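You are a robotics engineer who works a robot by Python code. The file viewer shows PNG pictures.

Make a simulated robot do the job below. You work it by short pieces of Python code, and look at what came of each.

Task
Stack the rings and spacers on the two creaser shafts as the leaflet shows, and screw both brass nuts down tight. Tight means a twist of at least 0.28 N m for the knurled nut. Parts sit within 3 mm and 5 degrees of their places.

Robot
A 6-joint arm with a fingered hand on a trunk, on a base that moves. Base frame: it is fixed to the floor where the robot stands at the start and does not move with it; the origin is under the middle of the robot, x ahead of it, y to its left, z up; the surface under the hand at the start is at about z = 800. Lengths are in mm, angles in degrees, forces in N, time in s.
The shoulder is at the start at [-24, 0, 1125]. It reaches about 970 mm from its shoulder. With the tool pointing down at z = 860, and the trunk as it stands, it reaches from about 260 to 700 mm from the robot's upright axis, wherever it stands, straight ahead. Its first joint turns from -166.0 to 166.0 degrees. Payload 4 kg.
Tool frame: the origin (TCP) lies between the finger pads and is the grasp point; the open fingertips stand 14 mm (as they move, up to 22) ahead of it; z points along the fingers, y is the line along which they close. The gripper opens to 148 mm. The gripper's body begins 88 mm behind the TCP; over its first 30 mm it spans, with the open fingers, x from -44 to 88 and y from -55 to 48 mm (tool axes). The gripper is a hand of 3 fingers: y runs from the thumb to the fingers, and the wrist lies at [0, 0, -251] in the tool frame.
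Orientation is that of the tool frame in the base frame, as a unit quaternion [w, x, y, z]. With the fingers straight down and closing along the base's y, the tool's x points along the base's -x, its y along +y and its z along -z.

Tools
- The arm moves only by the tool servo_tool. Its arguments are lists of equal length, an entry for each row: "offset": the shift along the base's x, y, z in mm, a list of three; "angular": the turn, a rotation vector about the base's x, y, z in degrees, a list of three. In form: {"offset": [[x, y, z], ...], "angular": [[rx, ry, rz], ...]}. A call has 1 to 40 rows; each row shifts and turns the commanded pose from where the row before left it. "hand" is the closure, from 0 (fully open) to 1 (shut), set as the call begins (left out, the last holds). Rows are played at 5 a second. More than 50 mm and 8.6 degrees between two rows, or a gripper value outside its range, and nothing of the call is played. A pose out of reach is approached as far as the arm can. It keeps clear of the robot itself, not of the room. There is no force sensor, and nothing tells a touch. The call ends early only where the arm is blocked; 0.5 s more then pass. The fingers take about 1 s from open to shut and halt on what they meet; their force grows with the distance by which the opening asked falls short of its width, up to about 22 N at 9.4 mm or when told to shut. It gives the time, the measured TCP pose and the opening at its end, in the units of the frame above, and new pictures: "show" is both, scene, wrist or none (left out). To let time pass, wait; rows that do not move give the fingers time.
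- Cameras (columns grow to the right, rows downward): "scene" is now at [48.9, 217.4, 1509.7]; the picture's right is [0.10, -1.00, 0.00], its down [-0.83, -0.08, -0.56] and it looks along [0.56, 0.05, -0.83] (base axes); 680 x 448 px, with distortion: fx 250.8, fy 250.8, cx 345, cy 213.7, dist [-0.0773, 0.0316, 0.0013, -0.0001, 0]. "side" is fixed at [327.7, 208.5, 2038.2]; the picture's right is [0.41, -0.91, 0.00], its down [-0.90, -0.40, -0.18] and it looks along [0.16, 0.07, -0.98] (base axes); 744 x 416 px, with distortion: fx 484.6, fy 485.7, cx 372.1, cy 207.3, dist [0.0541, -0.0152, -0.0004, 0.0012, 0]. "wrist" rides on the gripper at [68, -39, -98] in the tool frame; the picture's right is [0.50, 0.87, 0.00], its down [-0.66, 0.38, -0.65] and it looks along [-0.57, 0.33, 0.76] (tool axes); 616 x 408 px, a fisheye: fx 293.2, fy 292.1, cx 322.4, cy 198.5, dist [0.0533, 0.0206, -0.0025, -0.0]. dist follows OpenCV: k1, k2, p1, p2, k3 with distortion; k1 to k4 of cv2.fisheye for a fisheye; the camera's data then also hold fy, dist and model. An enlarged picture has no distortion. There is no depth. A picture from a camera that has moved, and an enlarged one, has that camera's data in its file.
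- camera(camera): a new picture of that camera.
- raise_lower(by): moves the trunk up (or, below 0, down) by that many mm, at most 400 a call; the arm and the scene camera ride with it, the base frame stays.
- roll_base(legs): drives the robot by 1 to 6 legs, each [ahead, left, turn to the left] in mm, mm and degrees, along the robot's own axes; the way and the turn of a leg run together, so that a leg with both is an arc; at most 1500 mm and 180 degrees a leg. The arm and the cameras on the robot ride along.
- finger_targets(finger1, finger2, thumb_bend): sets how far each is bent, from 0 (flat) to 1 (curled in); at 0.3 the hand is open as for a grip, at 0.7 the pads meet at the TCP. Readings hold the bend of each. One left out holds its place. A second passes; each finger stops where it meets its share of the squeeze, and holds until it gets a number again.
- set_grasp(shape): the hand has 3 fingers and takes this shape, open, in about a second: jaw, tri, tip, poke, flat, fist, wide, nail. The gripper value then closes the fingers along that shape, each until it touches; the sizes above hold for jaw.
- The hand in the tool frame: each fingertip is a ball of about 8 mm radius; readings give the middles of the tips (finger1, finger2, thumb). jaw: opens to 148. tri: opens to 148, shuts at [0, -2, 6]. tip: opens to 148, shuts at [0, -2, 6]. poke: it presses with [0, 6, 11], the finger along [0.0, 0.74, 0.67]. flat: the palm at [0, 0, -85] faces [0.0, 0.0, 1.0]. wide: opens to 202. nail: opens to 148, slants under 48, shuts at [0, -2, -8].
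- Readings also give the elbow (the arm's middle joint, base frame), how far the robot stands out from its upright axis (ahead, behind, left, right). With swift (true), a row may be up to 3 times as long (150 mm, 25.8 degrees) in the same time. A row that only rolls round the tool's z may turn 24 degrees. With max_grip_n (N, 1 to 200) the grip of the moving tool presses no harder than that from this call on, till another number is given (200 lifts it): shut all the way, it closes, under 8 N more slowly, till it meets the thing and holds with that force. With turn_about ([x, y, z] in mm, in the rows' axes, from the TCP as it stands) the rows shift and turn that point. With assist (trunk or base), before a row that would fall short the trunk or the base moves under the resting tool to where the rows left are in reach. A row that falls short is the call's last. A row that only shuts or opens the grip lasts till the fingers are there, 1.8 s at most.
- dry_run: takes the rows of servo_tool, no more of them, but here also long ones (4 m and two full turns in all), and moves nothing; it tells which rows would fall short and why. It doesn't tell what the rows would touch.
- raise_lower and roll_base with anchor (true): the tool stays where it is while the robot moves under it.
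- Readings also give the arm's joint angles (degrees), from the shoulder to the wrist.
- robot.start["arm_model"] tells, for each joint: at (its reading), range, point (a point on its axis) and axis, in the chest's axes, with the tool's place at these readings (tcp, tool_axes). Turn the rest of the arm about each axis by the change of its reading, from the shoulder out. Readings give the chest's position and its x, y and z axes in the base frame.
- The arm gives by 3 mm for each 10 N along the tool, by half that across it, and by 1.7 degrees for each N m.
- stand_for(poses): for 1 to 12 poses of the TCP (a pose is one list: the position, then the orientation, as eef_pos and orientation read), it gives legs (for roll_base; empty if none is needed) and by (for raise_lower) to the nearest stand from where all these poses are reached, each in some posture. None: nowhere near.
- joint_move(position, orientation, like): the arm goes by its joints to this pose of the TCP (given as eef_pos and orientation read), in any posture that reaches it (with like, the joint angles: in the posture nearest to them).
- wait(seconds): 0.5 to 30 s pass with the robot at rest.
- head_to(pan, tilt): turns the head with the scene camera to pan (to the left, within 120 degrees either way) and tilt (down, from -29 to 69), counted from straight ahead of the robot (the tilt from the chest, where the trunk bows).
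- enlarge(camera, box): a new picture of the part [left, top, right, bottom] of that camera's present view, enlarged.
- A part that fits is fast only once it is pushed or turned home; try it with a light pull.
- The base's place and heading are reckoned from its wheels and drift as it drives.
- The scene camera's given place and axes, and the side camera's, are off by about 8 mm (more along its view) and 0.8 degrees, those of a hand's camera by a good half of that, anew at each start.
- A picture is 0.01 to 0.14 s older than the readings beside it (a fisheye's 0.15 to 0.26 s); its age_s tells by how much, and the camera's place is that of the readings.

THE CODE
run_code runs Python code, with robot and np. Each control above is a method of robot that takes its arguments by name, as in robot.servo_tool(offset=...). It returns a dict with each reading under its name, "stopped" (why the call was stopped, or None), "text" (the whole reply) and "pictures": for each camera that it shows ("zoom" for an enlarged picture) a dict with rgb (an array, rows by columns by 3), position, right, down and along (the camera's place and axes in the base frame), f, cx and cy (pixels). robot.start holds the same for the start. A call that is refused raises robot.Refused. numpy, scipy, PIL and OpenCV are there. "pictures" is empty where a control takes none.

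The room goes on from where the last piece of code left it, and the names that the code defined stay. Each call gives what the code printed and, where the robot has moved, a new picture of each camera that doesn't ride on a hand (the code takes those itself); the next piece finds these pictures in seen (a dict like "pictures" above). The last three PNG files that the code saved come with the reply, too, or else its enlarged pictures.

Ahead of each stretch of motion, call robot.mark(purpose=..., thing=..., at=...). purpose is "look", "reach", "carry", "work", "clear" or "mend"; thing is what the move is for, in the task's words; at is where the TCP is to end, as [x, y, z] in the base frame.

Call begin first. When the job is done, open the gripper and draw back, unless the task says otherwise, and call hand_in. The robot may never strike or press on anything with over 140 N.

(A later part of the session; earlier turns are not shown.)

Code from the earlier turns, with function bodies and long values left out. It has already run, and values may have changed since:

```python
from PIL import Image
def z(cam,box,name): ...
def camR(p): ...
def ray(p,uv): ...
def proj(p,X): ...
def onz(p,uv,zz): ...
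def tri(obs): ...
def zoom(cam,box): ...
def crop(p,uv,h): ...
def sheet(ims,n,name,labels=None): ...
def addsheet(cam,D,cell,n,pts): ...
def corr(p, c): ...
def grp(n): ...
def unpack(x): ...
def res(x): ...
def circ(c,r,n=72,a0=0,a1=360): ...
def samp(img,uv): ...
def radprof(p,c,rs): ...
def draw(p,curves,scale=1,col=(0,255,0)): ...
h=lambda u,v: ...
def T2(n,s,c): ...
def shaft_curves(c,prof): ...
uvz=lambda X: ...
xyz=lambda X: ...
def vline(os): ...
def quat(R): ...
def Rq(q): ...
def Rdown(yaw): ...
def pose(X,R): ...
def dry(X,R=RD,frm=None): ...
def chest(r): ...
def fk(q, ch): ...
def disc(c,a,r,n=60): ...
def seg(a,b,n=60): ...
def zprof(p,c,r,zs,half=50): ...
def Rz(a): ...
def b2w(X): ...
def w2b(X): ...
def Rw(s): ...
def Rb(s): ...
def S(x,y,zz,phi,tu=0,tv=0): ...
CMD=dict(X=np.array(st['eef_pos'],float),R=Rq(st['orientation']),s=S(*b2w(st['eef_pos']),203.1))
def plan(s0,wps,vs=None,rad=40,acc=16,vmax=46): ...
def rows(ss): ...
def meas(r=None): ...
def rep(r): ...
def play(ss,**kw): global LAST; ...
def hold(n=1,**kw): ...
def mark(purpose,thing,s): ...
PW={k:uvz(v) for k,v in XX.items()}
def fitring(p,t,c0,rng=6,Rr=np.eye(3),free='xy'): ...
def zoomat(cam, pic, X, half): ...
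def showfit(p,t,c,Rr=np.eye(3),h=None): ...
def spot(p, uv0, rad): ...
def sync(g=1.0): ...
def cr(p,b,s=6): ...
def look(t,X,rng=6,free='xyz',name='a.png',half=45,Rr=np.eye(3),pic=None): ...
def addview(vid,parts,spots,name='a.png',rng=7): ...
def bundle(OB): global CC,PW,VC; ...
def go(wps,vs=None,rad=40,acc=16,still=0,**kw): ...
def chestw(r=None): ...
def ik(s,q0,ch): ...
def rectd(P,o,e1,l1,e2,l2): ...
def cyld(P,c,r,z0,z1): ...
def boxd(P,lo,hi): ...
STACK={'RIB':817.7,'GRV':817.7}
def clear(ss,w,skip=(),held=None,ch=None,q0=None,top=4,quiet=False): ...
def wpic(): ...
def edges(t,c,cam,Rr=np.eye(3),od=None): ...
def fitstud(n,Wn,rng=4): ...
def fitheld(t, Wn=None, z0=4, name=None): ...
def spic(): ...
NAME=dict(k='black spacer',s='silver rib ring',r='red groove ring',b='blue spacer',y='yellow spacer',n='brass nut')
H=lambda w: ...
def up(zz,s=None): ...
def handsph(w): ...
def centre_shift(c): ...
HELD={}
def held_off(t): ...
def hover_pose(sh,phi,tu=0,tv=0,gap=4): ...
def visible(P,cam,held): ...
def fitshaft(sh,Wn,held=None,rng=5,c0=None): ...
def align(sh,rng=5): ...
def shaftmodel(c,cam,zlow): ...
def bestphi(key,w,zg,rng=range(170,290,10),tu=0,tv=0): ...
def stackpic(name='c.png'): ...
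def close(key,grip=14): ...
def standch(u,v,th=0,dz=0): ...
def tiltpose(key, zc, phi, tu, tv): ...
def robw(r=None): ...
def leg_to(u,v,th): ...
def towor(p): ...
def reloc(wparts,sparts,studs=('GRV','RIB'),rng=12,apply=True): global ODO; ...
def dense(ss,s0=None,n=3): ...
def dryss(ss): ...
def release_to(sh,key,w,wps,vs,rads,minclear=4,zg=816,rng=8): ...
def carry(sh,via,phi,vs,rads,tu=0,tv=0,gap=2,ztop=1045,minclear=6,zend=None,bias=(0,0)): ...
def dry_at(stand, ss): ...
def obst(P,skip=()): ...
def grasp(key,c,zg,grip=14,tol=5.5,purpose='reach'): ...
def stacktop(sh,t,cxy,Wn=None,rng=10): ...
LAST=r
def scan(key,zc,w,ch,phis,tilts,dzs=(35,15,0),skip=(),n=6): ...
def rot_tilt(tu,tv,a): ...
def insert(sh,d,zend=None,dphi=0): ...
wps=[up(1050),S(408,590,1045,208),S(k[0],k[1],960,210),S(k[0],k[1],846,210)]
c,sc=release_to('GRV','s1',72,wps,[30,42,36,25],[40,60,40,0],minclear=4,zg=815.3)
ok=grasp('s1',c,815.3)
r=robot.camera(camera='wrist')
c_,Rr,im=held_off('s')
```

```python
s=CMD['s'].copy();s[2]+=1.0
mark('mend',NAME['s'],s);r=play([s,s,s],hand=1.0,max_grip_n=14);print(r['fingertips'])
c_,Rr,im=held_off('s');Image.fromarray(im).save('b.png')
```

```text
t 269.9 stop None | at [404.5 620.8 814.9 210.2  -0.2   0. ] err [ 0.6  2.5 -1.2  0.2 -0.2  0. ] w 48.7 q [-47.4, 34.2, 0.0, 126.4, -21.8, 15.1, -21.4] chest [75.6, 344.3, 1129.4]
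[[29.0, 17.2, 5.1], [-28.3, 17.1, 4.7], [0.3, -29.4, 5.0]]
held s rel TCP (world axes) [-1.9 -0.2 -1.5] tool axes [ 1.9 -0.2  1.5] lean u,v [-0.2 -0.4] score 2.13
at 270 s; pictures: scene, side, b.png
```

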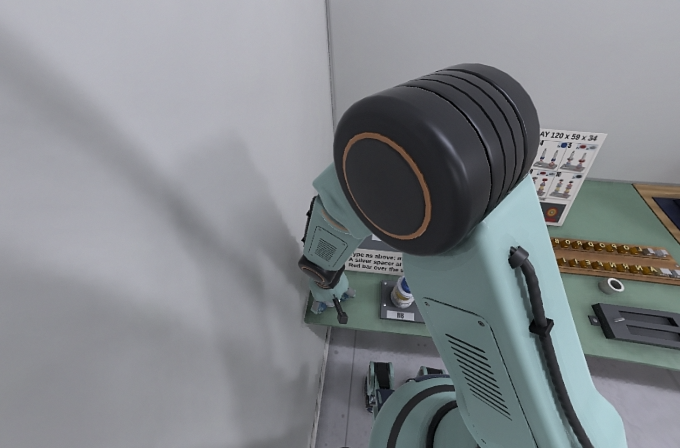

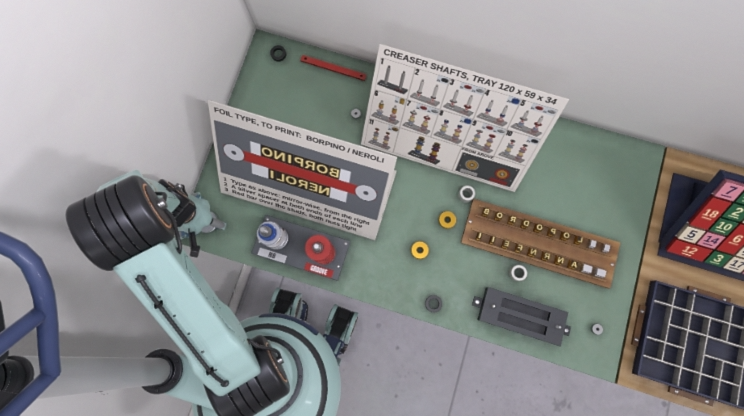

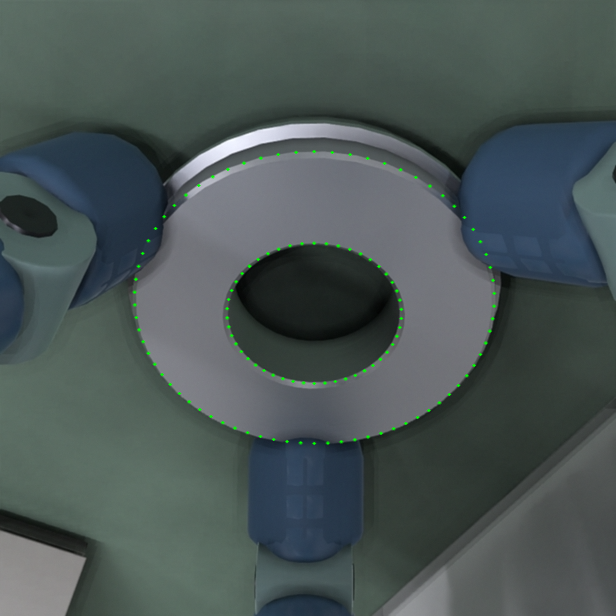

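```python
print(HELD)
via=[up(960)+S(0,-4,0,0),S(410,575,1055,208)]
d,ok=carry('RIB',via,205,[28,46],[40,60],0,0,gap=3,ztop=1055,bias=(0.5,-2));print(d)
```

```text
{'off': array([ 1.89, -0.19,  1.5 ]), 't': 's', 'z': 3.0542356100586403}
clear [('wallL', (19.0, 'body')), ('RIB', (35.0, 'held')), ('foil', (49.0, 'f150')), ('foilbase', (52.0, 'f150'))] ikerr 0.3 qend [-23. -11.   0. 137.  -4.  48. -59.] elbow range 126.0 137.0
clear [('GRV', (34.0, 'f270')), ('foil', (96.0, 'f150')), ('plate', (134.0, 'tip30')), ('foilbase', (153.0, 'tip150'))] ikerr 0.0 qend [-21.  -1.   0. 143.  -5.  31. -59.] elbow range 140.0 143.0
t 273.8 stop None | at [ 417.4  429.6 1009.9  205.2   -0.    -0.2] err [-0.6  0.8  1.6  0.2 -0.  -0.2] w 48.6 q [-21.2, -7.3, 0.0, 140.1, -4.0, 40.0, -60.7] chest [75.6, 344.3, 1129.4]
held s rel TCP (world axes) [-0.8  1.  -3.2] tool axes [0.9 0.9 3.2] lean u,v [-1.1  0.1] score 1.7
stud [416.2 429.5 993. ] 0.68 stud-ring [-0.5 -1.1 -8.2]
ok True
[-0.48 -1.07]
at 274 s; pictures: scene, side, a.png
```

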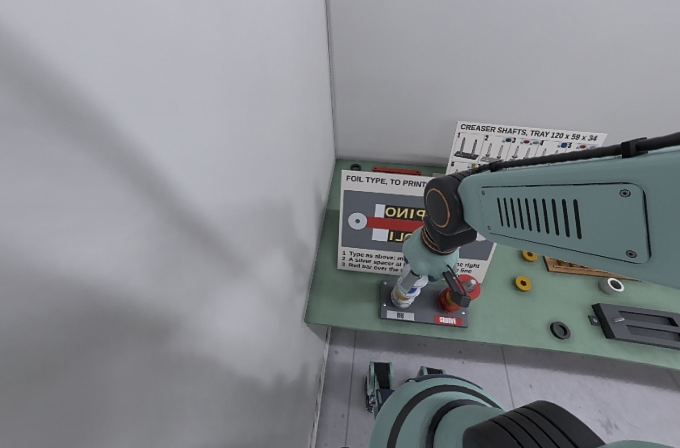

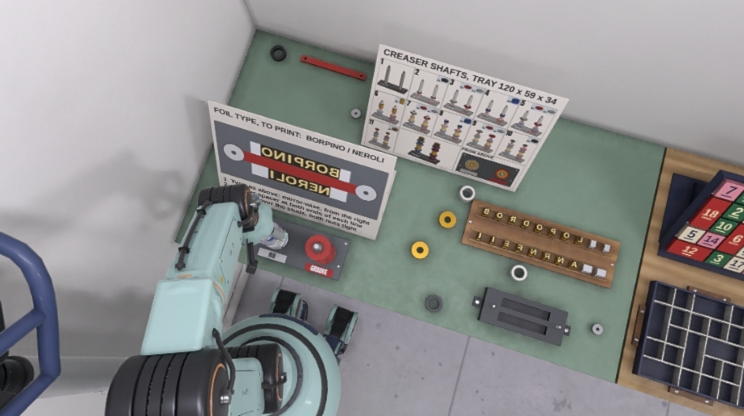

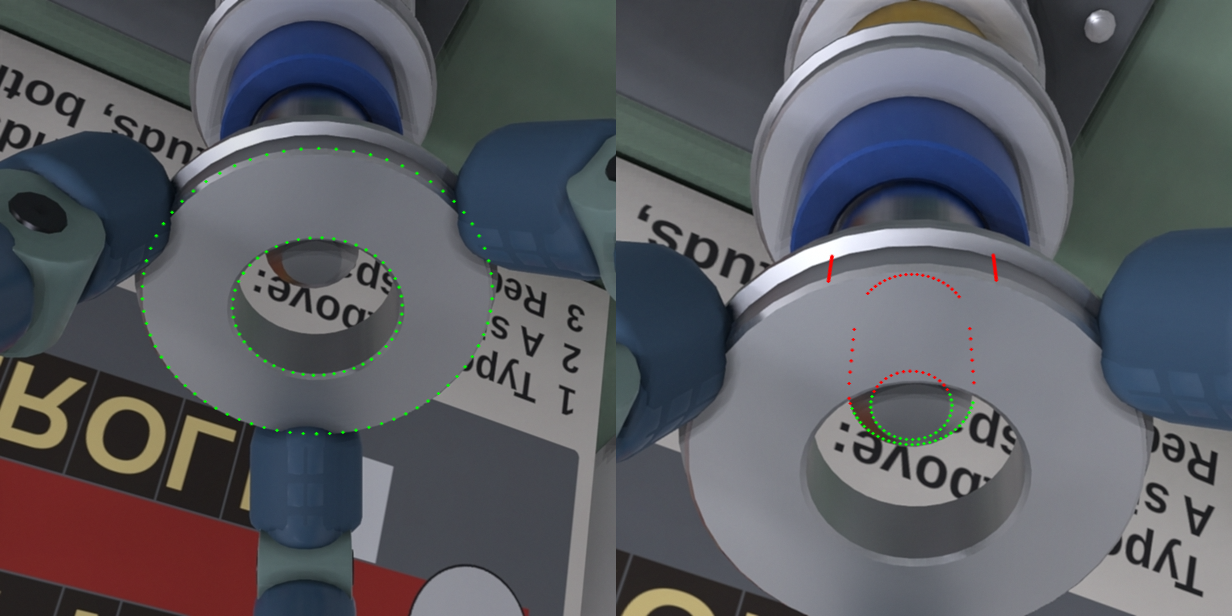

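```python
insert('RIB',d,zend=968.3)
bestphi('k3',60,816.2,range(150,240,10))
```

```text
t 275.3 stop None | at [416.  429.4 968.8 205.2  -0.   -0.2] err [-1.5  1.6  0.5  0.2 -0.  -0.2] w 48.7 q [-20.9, -1.3, 0.0, 142.8, -4.9, 31.3, -59.9] chest [75.7, 344.3, 1129.4]
[[27.0, 17.5, 5.0], [-28.7, 14.5, 5.7], [-0.1, -30.8, 4.9]]
150 clear [('ear', (56.0, 'f150')), ('chase', (74.0, 'f150')), ('n2', (87.0, 'f30'))] ikerr 0.0 qend [  54.   35.    0.  125.   22.   17. -104.] elbow range 125.0 126.0
160 clear [('ear', (64.0, 'f150')), ('chase', (76.0, 'f270')), ('n2', (80.0, 'f150'))] ikerr 0.0 qend [  54.   35.    0.  125.   22.   17. -114.] elbow range 125.0 126.0
170 clear [('chase', (66.0, 'f270')), ('ear', (67.0, 'f270')), ('n2', (71.0, 'f150'))] ikerr 0.1 qend [  54.   35.    0.  125.   22.   17. -124.] elbow range 125.0 126.0
180 clear [('chase', (56.0, 'f270')), ('ear', (59.0, 'f270')), ('n2', (63.0, 'f150'))] ikerr 0.3 qend [  54.   35.    0.  125.   22.   17. -134.] elbow range 125.0 126.0
190 clear [('chase', (49.0, 'f270')), ('ear', (50.0, 'f270')), ('n2', (56.0, 'f150'))] ikerr 0.0 qend [  54.   35.    0.  125.   22.   17. -144.] elbow range 125.0 126.0
200 clear [('ear', (43.0, 'f270')), ('chase', (44.0, 'f270')), ('n2', (52.0, 'f150'))] ikerr 0.0 qend [  54.   35.    0.  125.   22.   17. -154.] elbow range 125.0 126.0
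210 clear [('ear', (38.0, 'f270')), ('chase', (43.0, 'f270')), ('n2', (50.0, 'f150'))] ikerr 0.0 qend [  54.   35.    0.  125.   22.   17. -164.] elbow range 125.0 126.0
220 clear [('ear', (35.0, 'f270')), ('chase', (44.0, 'f270')), ('n2', (51.0, 'f150'))] ikerr 8.6 qend [  54.   35.    0.  125.   22.   17. -172.] elbow range 125.0 126.0
230 clear [('ear', (35.0, 'f270')), ('chase', (47.0, 'f270')), ('n2', (55.0, 'f150'))] ikerr 43.3 qend [  54.   35.    0.  125.   22.   17. -172.] elbow range 125.0 126.0
at 275 s; pictures: scene, side, b.png
```

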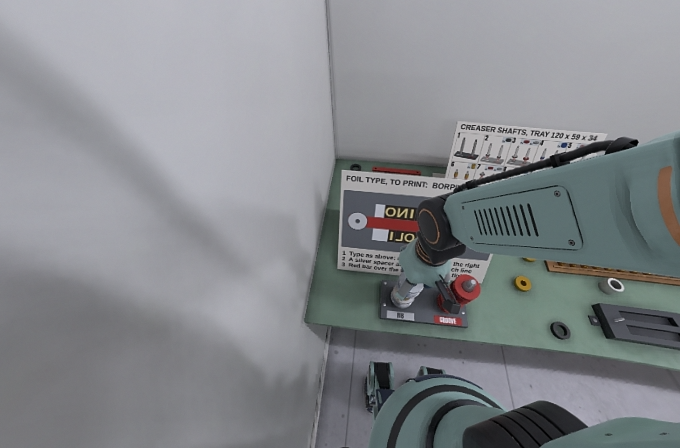

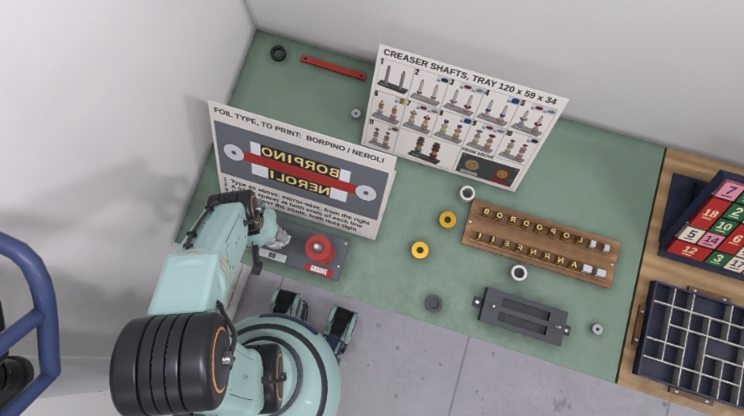

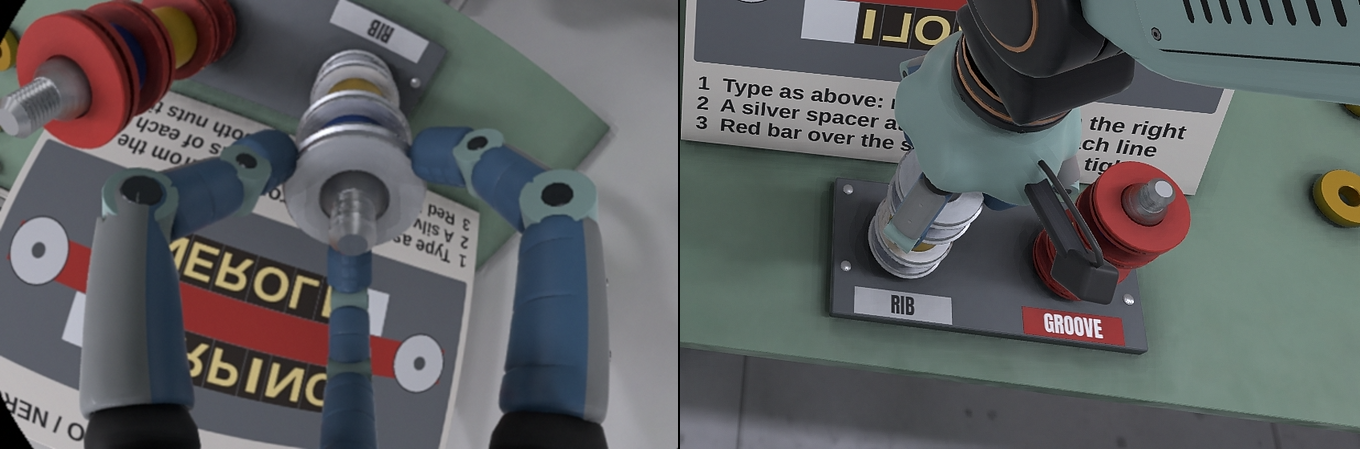

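```python
k=PW['k3']
wps=[up(1052),S(415,230,1050,190),S(k[0]+2,k[1]+14,930,172),S(k[0],k[1],846,170)]
c,sc=release_to('RIB','k3',62,wps,[30,46,46,25],[40,70,45,0],minclear=4,zg=816.2)
STACK['RIB']=963.2
```

```text
clear [('RIB', (12.0, 'tip30')), ('k3', (24.0, 'tip270')), ('GRV', (43.0, 'f270')), ('chase', (73.0, 'f270'))] ikerr 0.2 qend [  54.   31.    0.  126.   18.   20. -121.] elbow range 126.0 142.0
t 276.5 stop None | at [416.  429.5 968.9 205.2  -0.   -0.2] err [-1.5  1.7  0.6  0.2 -0.  -0.2] w 73.2 q [-20.8, -1.3, 0.0, 142.9, -4.8, 31.3, -60.0] chest [75.5, 344.2, 1129.4]
t 280.6 stop None | at [378.4   7.4 846.8 169.9   0.2  -0.2] err [-0.6  0.5  0.8 -0.1  0.2 -0.2] w 61.2 q [54.5, 30.7, 0.0, 125.6, 18.4, 20.3, -121.1] chest [75.5, 344.3, 1129.4]
fit k [382.6   7.8 810.6] score 1.48 rel TCP [  4.2   0.4 -36.2]
at 281 s; pictures: scene, side, a.png, c.png
```

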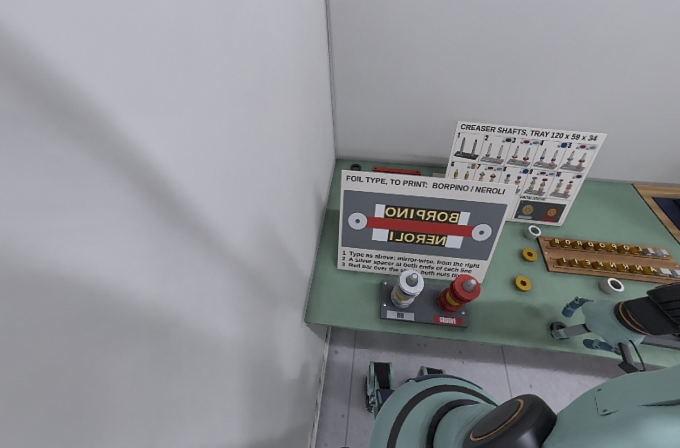

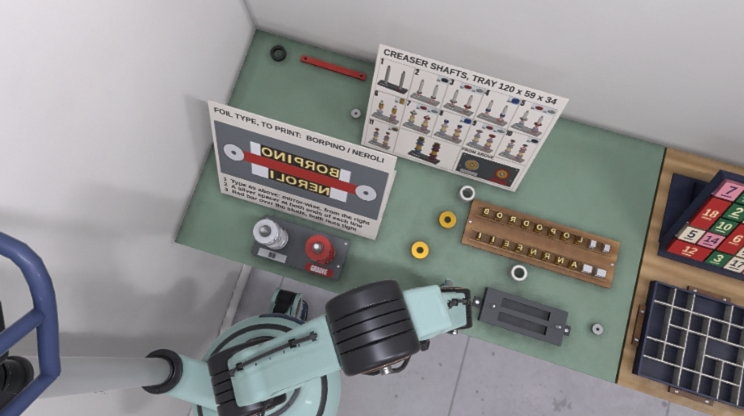

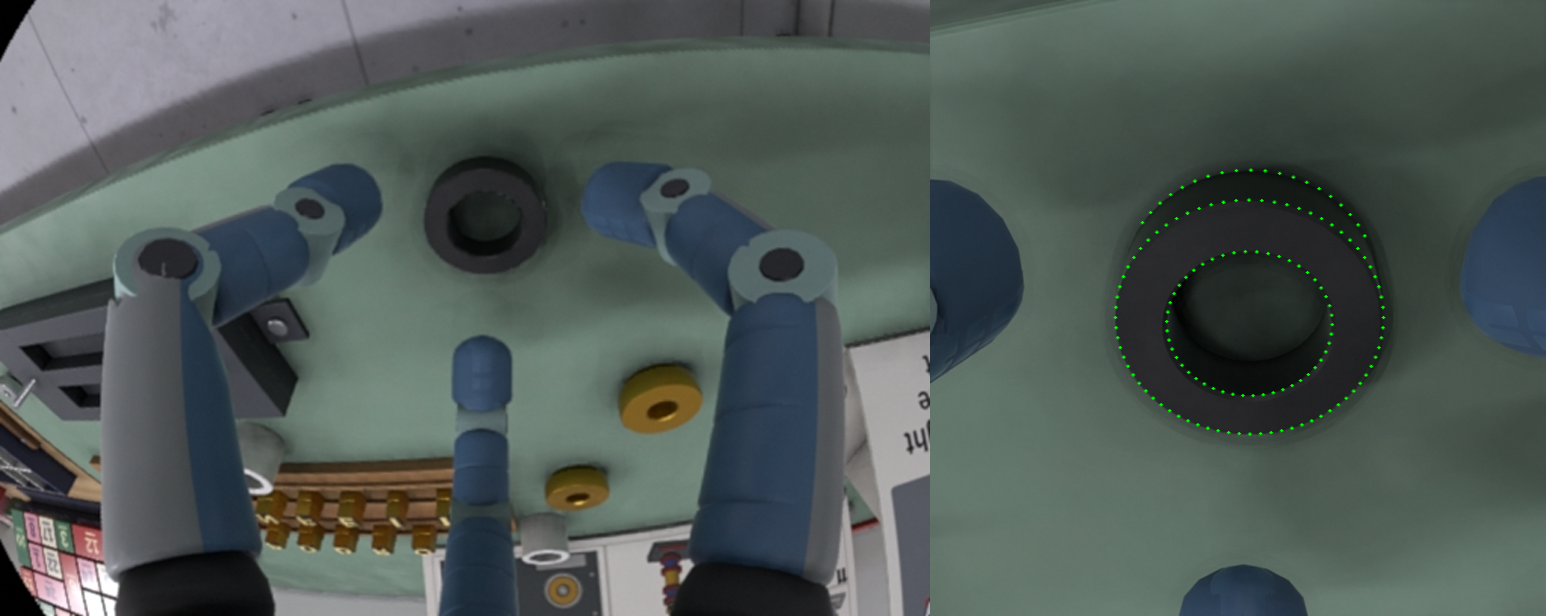

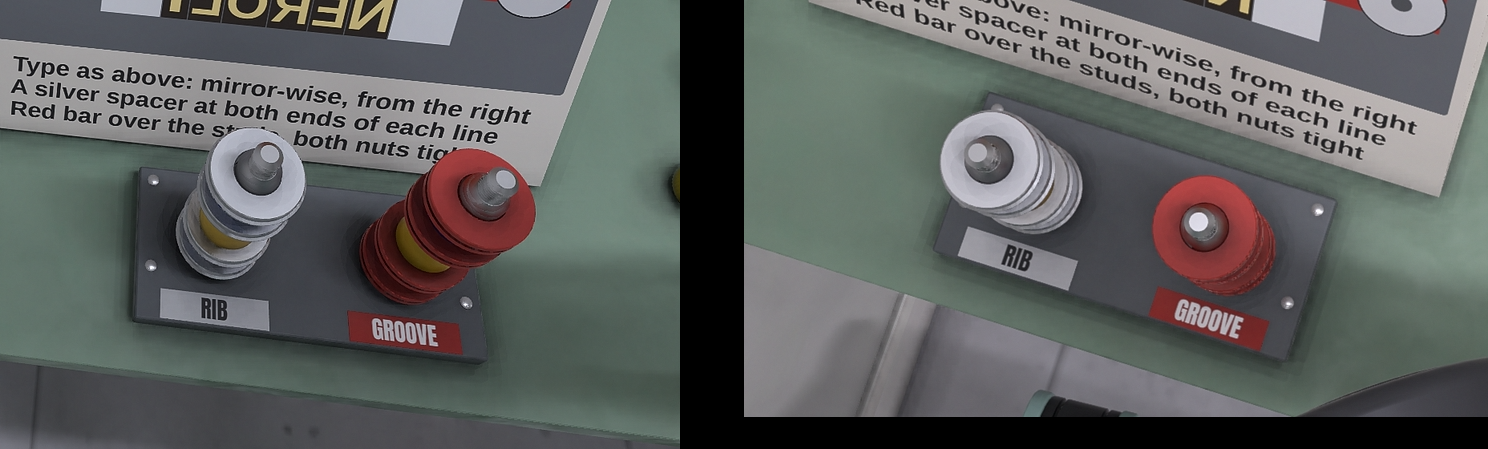

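```python
ok=grasp('k3',np.array([381.3,8.0,812.8]),816.2);print(ok,HELD)
```

```text
t 282.0 stop None | at [383.5   8.3 815.1 169.9   0.2  -0.2] err [ 1.1  2.  -0.6 -0.1  0.2 -0.2] w 61.1 q [53.5, 35.4, 0.0, 124.4, 21.9, 16.9, -123.8] chest [75.5, 344.2, 1129.4]
fit k [380.6   7.6 812.2] score 1.52 rel TCP [-3.  -0.7 -2.9]
off [-2.45 -1.8 ]
t 283.5 stop None | at [383.2   8.3 814.7 169.9   0.1  -0.2] err [ 0.8  2.  -1.  -0.1  0.1 -0.2] w 35.9 q [53.5, 35.4, 0.0, 124.5, 21.9, 16.8, -123.8] chest [75.5, 344.2, 1129.4]
[[22.5, 12.9, 5.2], [-23.6, 13.0, 5.2], [0.1, -24.3, 5.6]]
held k rel TCP (world axes) [-1.   0.2 -2. ] tool axes [ 0.9 -0.4  2. ] lean u,v [0.4 0.3] score 1.37
True {'off': array([ 0.89, -0.45,  1.96]), 't': 'k', 'z': 2.4880093680437767}
at 284 s; pictures: scene, side, a.png, b.png
```

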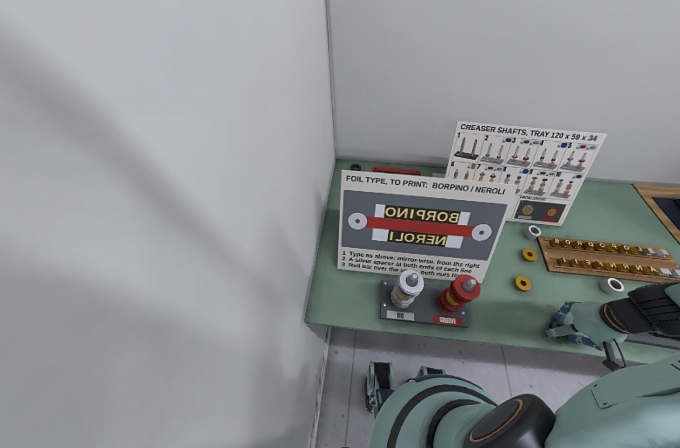

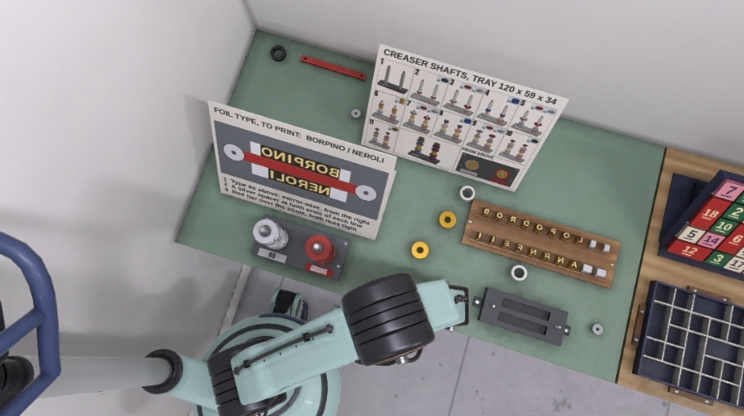

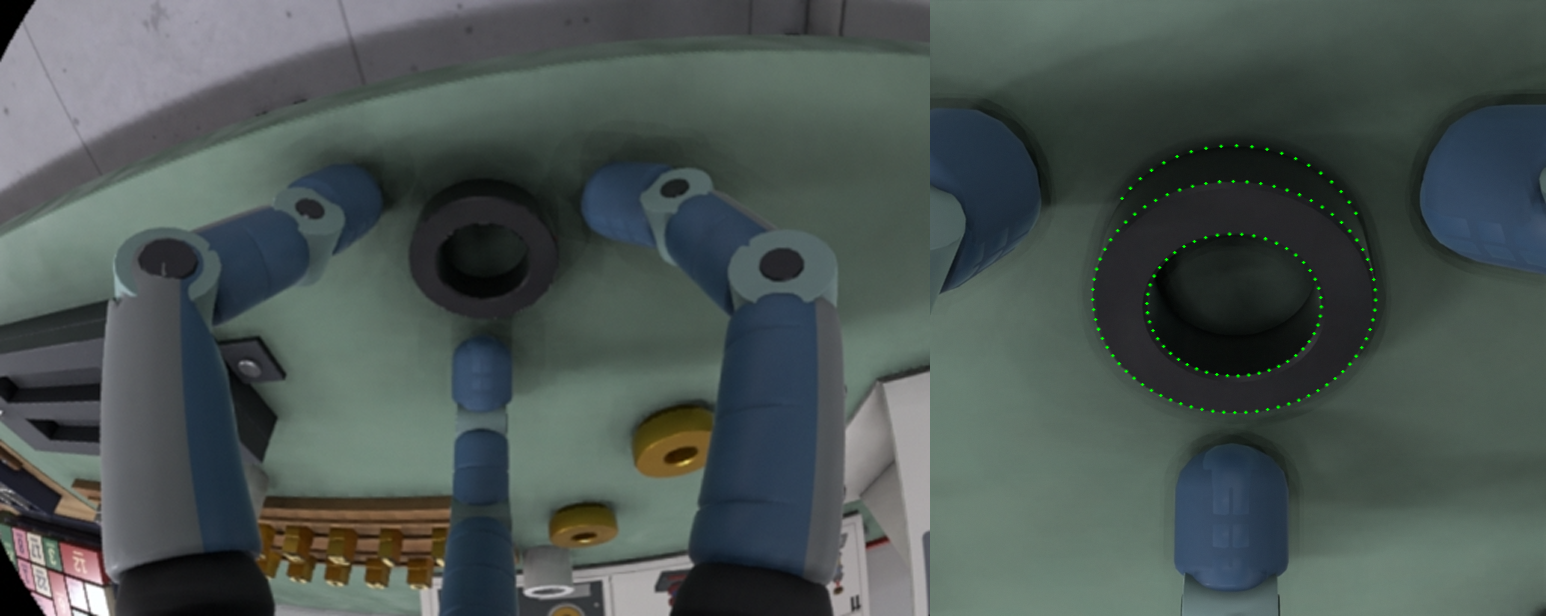

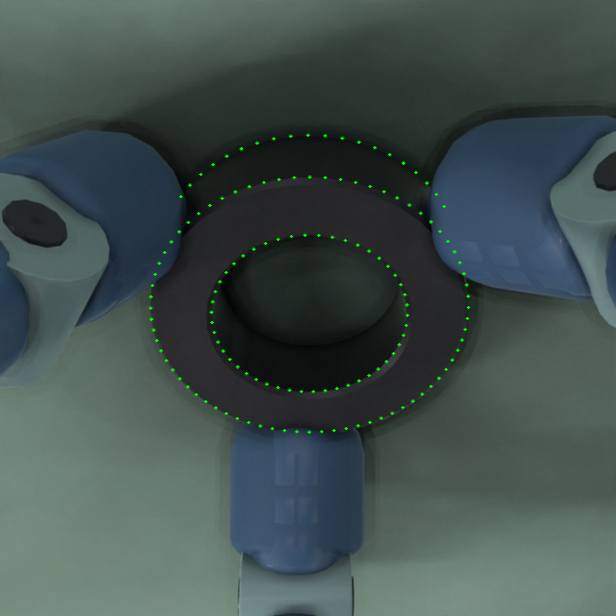

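```python
via=[up(900)+S(2,6,0,0),S(408,215,1058,185)]
d,ok=carry('GRV',via,195,[28,46],[40,70],0,0,gap=3,ztop=1055,bias=(-0.5,0.5),zend=978.5);print(d)
```

```text
clear [('GRV', (30.0, 'held')), ('ear', (72.0, 'f270')), ('chase', (74.0, 'f270')), ('n2', (78.0, 'f150'))] ikerr 0.3 qend [  7. -14.   0. 140.   1.  46. -81.] elbow range 125.0 140.0
clear [('RIB', (64.0, 'f30')), ('foil', (104.0, 'f150')), ('plate', (146.0, 'tip30')), ('foilbase', (166.0, 'tip150'))] ikerr 0.0 qend [  5.  -6.   0. 145.   1.  33. -81.] elbow range 143.0 145.0
t 287.3 stop None | at [ 417.3  307.  1009.1  194.9   -0.    -0.1] err [ 1.   0.3  0.3 -0.1 -0.  -0.1] w 36.0 q [5.4, -10.2, 0.0, 142.9, 1.4, 39.7, -80.8] chest [75.4, 344.2, 1129.4]
held k rel TCP (world axes) [-0.9  1.6 -4. ] tool axes [1.3 1.3 4. ] lean u,v [ 0.3 -0.3] score 1.75
stud [415.5 304.5 993. ] 0.85 stud-ring [-0.9 -4.1 -6.7]
ok True
[-0.86 -4.06]
at 287 s; pictures: scene, side, a.png
```

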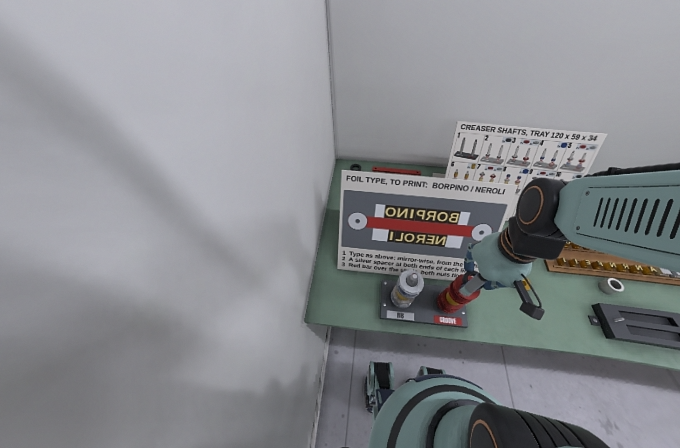

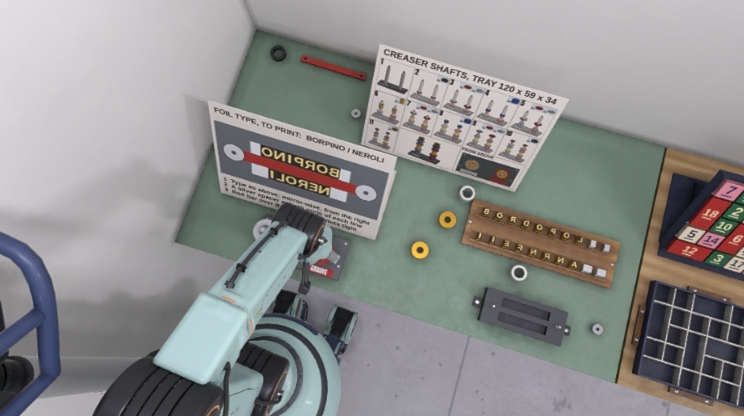

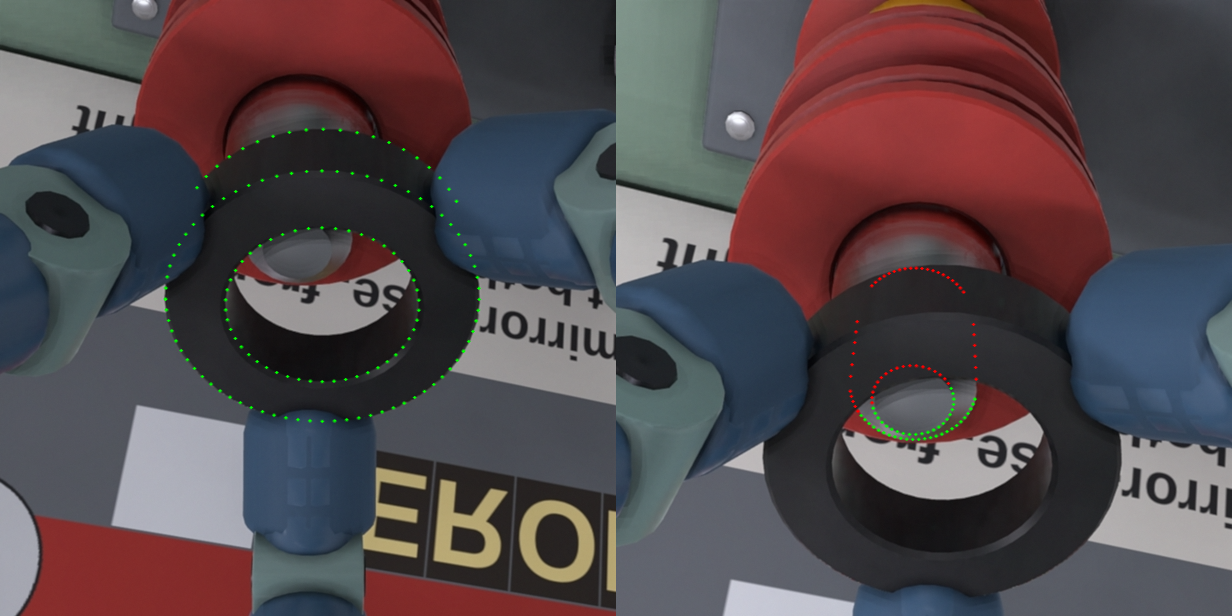

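```python
insert('GRV',d*0.85,zend=979.3)
c_,Rr,im=held_off('k');print(c_)
```

```text
t 288.7 stop None | at [417.1 304.9 978.5 194.9  -0.1  -0.1] err [ 1.6  1.6 -0.8 -0.1 -0.1 -0.1] w 36.1 q [6.2, -5.8, 0.0, 145.2, 1.9, 32.9, -82.1] chest [75.9, 344.4, 1129.4]
[[21.8, 14.4, 5.1], [-23.6, 13.0, 5.2], [0.1, -23.2, 3.9]]
held k rel TCP (world axes) [-0.3  0.3 -1.2] tool axes [0.4 0.2 1.2] lean u,v [-0.7 -0.1] score 1.54
[416.82 305.16 977.25]
at 289 s; pictures: scene, side, b.png
```

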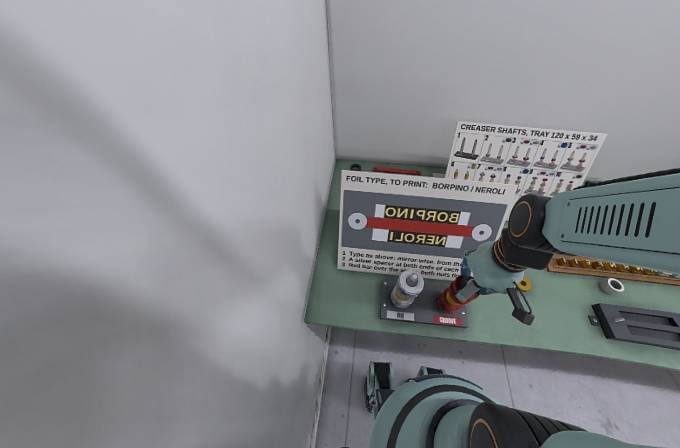

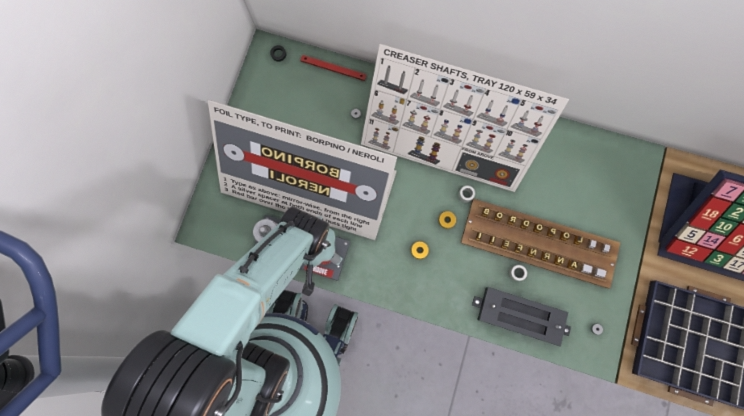

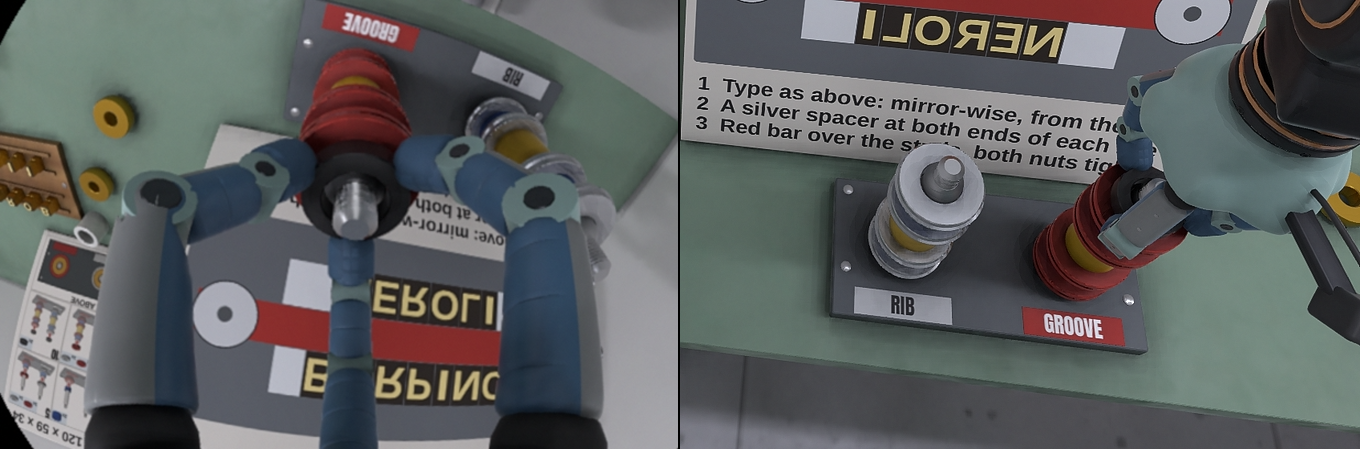

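```python
print(np.round(robw(),1),fk(LAST['joint angles'],chestw())[0][1].round(1));print(LAST['text'])
PW['k4']=np.array([896.5,599.5,812.3])
s=tiltpose('k4',811,240,-4.2,-1.6);print(s.round(1))
o,a=rows([up(1130),S(700,520,1130,240,-4,-1.6),up(900,s),s]);print(robot.dry_run(offset=o,angular=a)['text'])
for du in (40,45,50,55,60,65):
    st=(173+du,332,0.5);print(du,dry_at(st,[S(700,520,1130,240,-4,-1.6),up(900,s),s]))
```

```text
[173.1 329.7   0.5] [ 147.   328.3 1125.4]
t: 288.7
eef_pos: [376.4, 356.4, 978.5]
orientation: [0.001, 0.073, 0.997, 0.001]
gripper_width: 36.1
shape: jaw
bend: [0.6, 0.6, 0.61]
fingertips: [[21.8, 14.4, 5.1], [-23.6, 13.0, 5.2], [0.1, -23.2, 3.9]]
joint angles: [6.2, -5.8, 0.0, 145.2, 1.9, 32.9, -82.1]
elbow: [155.8, 355.4, 1498.3]
joints allow a turn about the tool's z of: [250.0, -90.0]
trunk travel left (down, up): [-275.0, 42.0]
robot x, y, heading: [131.1, 352.5, 7.2]
stands out: [312.0, 278.0, 334.0, 260.0]
chest position: [75.9, 344.4, 1129.4]
chest axes: [[0.9833, 0.1243, -0.1326], [-0.1254, 0.9921, 0.0], [0.1315, 0.0167, 0.9912]]
head pan, tilt: [5.5, 56.0]
[897.3 599.5 816.6 240.   -4.2  -1.6]
would fall short: row 3, 4 (row 3: the arm is stretched; short by 87.0 mm and 0.0 degrees; no clear posture reaches the last pose from here; it does with the base 200.0 mm ahead and 0.0 to the left; it does with the tool turned by [18.0, -24.0, 0.0] degrees about the base axes; with assist the robot looks for a place from which the rows are in reach)
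fingertips at the last pose, as now bent (base frame): [[793.0, 705.0, 810.0], [830.0, 731.0, 813.0], [833.0, 688.0, 812.0]]
40 would fall short: row 3, 4 (row 3: the arm is stretched; short by 25.0 mm and 0.0 degrees; no clear posture reaches the last pose from here; it does with the base 100.0 mm ahead and 0.0 to the left; it does with the tool turned by [18.0, -24.0, 0.0] degrees about the base axes; with assist the robot looks for a place from which the rows are in reach)
45 would fall short: row 3, 4 (row 3: the arm is stretched; short by 17.0 mm and 0.0 degrees; no clear posture reaches the last pose from here; it does with the base 100.0 mm ahead and 0.0 to the left; it does with the tool turned by [18.0, -24.0, 0.0] degrees about the base axes; with assist the robot looks for a place from which the rows are in reach)
50 would fall short: row 3, 4 (row 3: the arm is stretched; short by 10.0 mm and 0.0 degrees; no clear posture reaches the last pose from here; it does with the base 100.0 mm ahead and 0.0 to the left; it does with the tool turned by [9.0, -12.0, 0.0] degrees about the base axes; with assist the robot looks for a place from which the rows are in reach)
55 would fall short: row 4 (row 4: the arm is stretched; short by 11.0 mm and 0.0 degrees; no clear posture reaches the last pose from here; it does with the base 100.0 mm ahead and 0.0 to the left; it does with the tool turned by [9.0, -12.0, 0.0] degrees about the base axes; with assist the robot looks for a place from which the rows are in reach)
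60 every row is in reach
65 every row is in reach
at 289 s; pictures: scene, side
```

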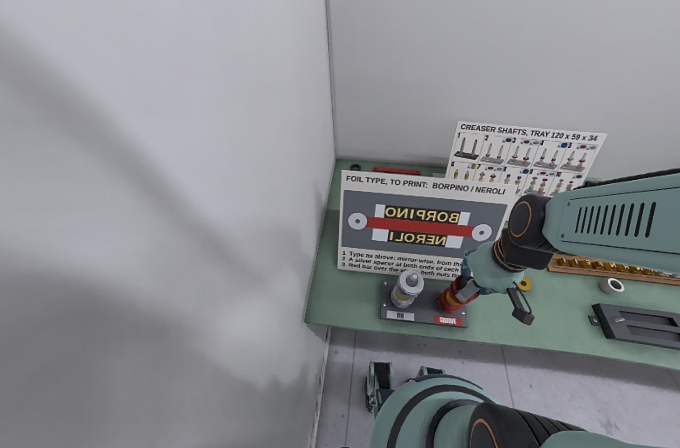

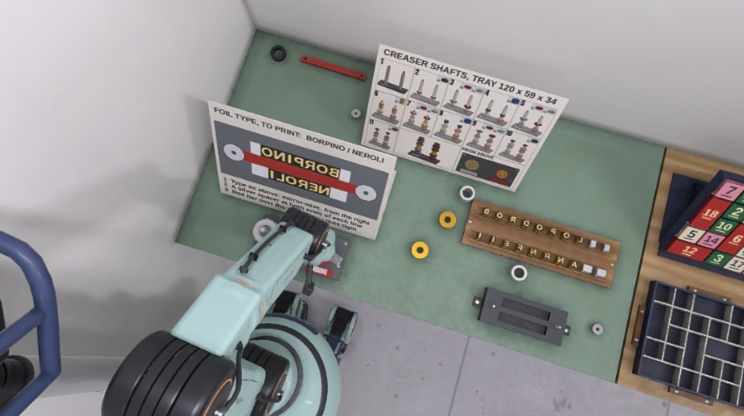

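```python
ch=standch(237,331,0.5)
scan('k4',811,58,ch,range(230,255,5),[(-4.2,-1.6),(-5,-2)],dzs=(130,60,35,15,0),n=10)
wps=[up(1075),S(560,410,1138,215,-2,-1),S(745,540,1130,236,-4.2,-1.6),S(806,586,950,240,-4.2,-1.6)]
ss=plan(CMD['s'],wps,[30,46,46,40],[40,80,80,0]);clear(dense(ss)[3:],58,top=6);print(dryss(ss),len(ss))
s=wps[-1]+S(70,2,0,0);clear([s],58,ch=ch,q0=[-20,65,0,40,0,60,-100],top=5)
```

```text
k4 (240, -4.2, -1.6, [('bar', (13.0, 'f270')), ('wallB', (14.0, 'f270')), ('wallL', (18.0, 'f150'))], array([ 30., -98.]))
k4 (240, -5, -2, [('bar', (13.0, 'f270')), ('wallB', (15.0, 'f270')), ('wallL', (19.0, 'f150'))], array([ 34., -98.]))
k4 (235, -4.2, -1.6, [('wallB', (10.0, 'f150')), ('bar', (11.0, 'f270')), ('wallL', (22.0, 'f150'))], array([ 30., -93.]))
k4 (235, -5, -2, [('wallB', (10.0, 'f150')), ('bar', (11.0, 'f270')), ('wallL', (22.0, 'f150'))], array([ 34., -93.]))
k4 (245, -5, -2, [('wallB', (10.0, 'f270')), ('bar', (15.0, 'f270')), ('wallL', (16.0, 'f150'))], array([  34., -103.]))
k4 (245, -4.2, -1.6, [('wallB', (9.0, 'f270')), ('wallL', (16.0, 'f150')), ('bar', (16.0, 'f270'))], array([  30., -103.]))
k4 (230, -5, -2, [('wallB', (6.0, 'f150')), ('bar', (9.0, 'f270')), ('wallL', (26.0, 'f150'))], array([ 34., -88.]))
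k4 (250, -5, -2, [('wallB', (6.0, 'f270')), ('wallL', (14.0, 'f150')), ('bar', (19.0, 'f270'))], array([  34., -108.]))
k4 (230, -4.2, -1.6, [('wallB', (5.0, 'f150')), ('bar', (9.0, 'f270')), ('wallL', (25.0, 'f150'))], array([ 30., -88.]))
k4 (250, -4.2, -1.6, [('wallB', (5.0, 'f270')), ('wallL', (13.0, 'f150')), ('bar', (19.0, 'f270'))], array([  30., -108.]))
clear [('GRV', (13.0, 'tip30')), ('wallL', (32.0, 'f150')), ('foil', (48.0, 'tip30')), ('RIB', (73.0, 'f30')), ('wallB', (106.0, 'f270')), ('k4', (136.0, 'tip150'))] ikerr 0.3 qend [-21.  54.   0.  46.  -3.  68. -97.] elbow range 46.0 144.0
every row is in reach 20
clear [('wallL', (30.0, 'f150')), ('wallB', (36.0, 'f270')), ('k4', (125.0, 'tip150')), ('bar', (127.0, 'tip270')), ('RIB', (152.0, 'upper'))] ikerr 0.0 qend [-21.  55.   0.  46.  -3.  68. -98.] elbow range 46.0 46.0
at 289 s; pictures: scene, side
```

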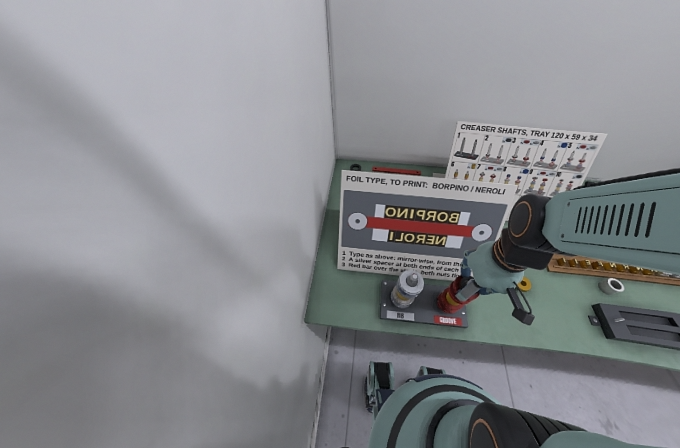

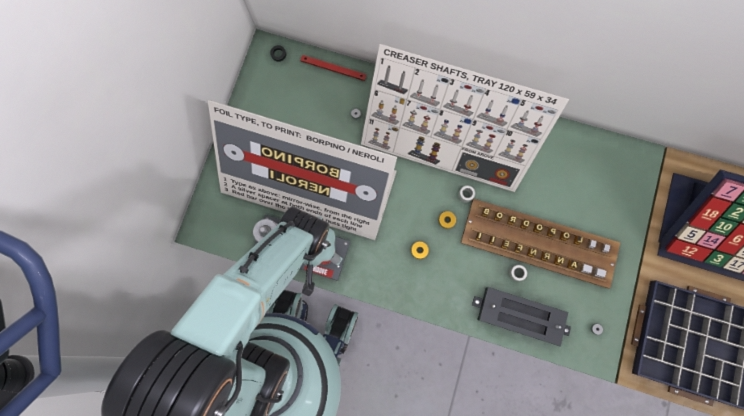

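```python
mark('clear',NAME['k'],wps[0]);hold(1,hand=H(58));STACK['GRV']=974.7
mark('reach',NAME['k'],tiltpose('k4',811,240,-4.2,-1.6));play(list(ss))
stackpic('c.png')
```

```text
t 289.8 stop None | at [414.7 304.5 976.4 194.9  -0.   -0.1] err [-0.8  1.3 -2.9 -0.1 -0.  -0.1] w 59.8 q [6.2, -5.8, 0.0, 145.3, 1.8, 33.0, -82.1] chest [75.5, 344.2, 1129.4]
t 294.3 stop None | at [806.9 585.2 949.7 239.8  -4.   -1.6] err [ 0.9 -0.8 -0.3 -0.2  0.2 -0. ] w 59.3 q [-21.2, 55.0, 0.0, 45.4, -2.9, 68.3, -97.4] chest [75.4, 344.2, 1129.4]
at 294 s; pictures: scene, side, c.png
```

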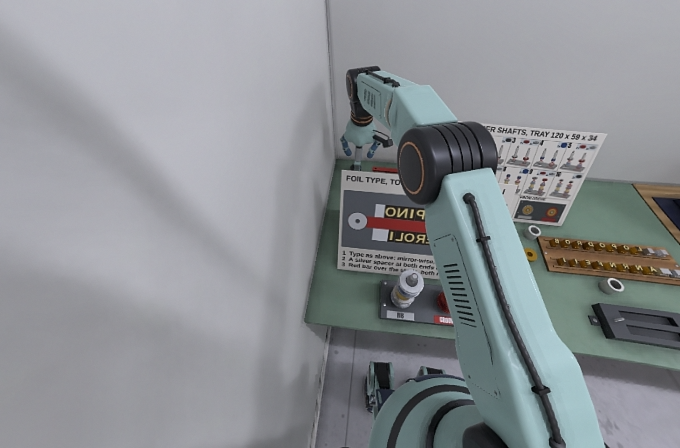

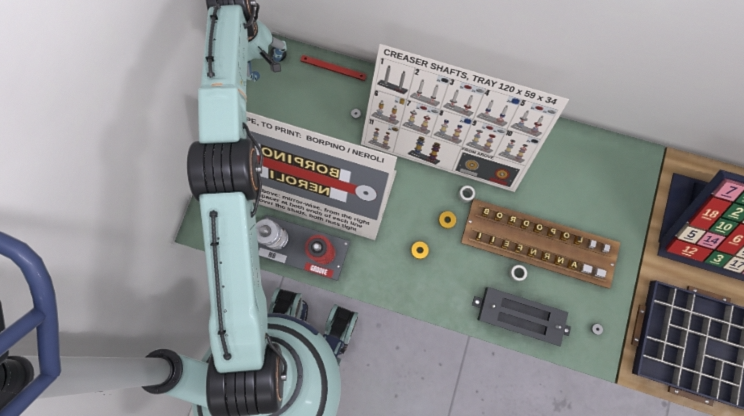

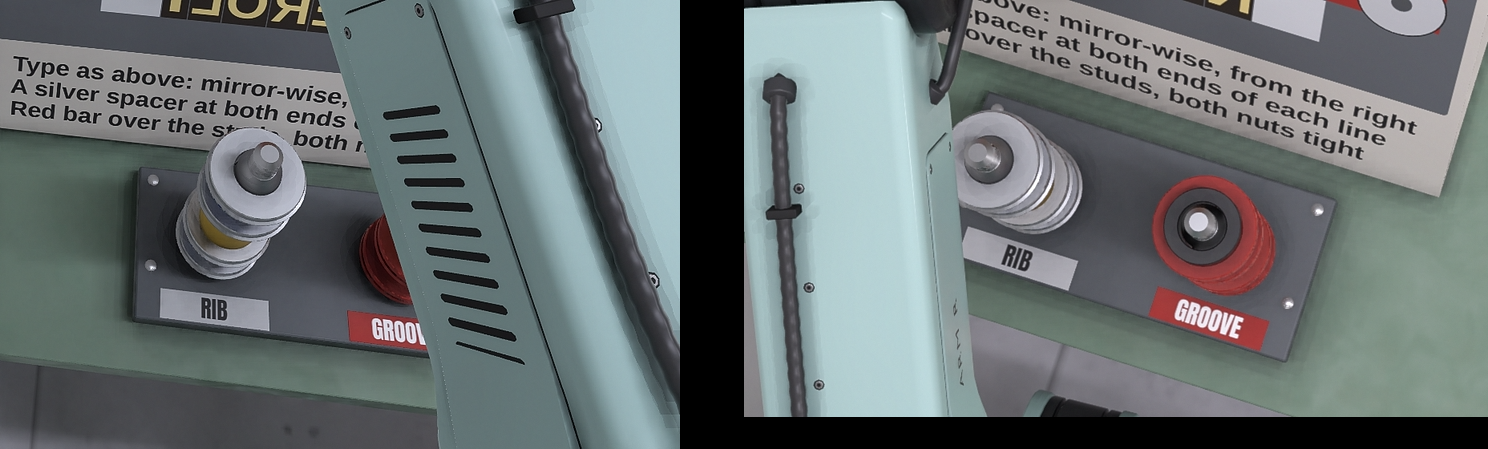

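```python
Wn=wpic();c0,sc=look('k',PW['k4'],8,free='xy',name='b.png')
mark('reach',NAME['k'],tiltpose('k4',811,240,-4.2,-1.6))
leg=leg_to(237.5,330.5,0.5);print(leg)
r=robot.roll_base(legs=[leg]);LAST=r;print(r['stopped'],r['robot x, y, heading'] if 'robot x, y, heading' in r else '',np.round(robw(),1),meas().round(1))
CMD['s']=meas()
reloc(['k4'],['w2','n2','w1'],studs=(),apply=False)
```

```text
fit k [896.2 598.4 812.3] score 0.89 rel TCP [  89.3   13.1 -137.4]
[64.56107682330317, 0.3740850668244633, 0.011082813418304083]
None [195.3, 360.5, 7.1] [237.8 330.1   0.4] [872.5 584.8 949.8 239.7  -4.1  -1.5]
w k4 [ 0.9 -0.6  0. ] 1.44
s w2 [ 0.7 -0.5  0. ] 2.24
s n2 [43.3 -8.5  0. ] 0.13
s w1 [ 1.2 -0.6  0. ] 2.15
fix [-1.72  2.01 -0.08] res [-0.1  0.2 -0.7  0.5 25.  -4.4 -0.3  0.3]
at 296 s; pictures: scene, side, b.png, a.png
```

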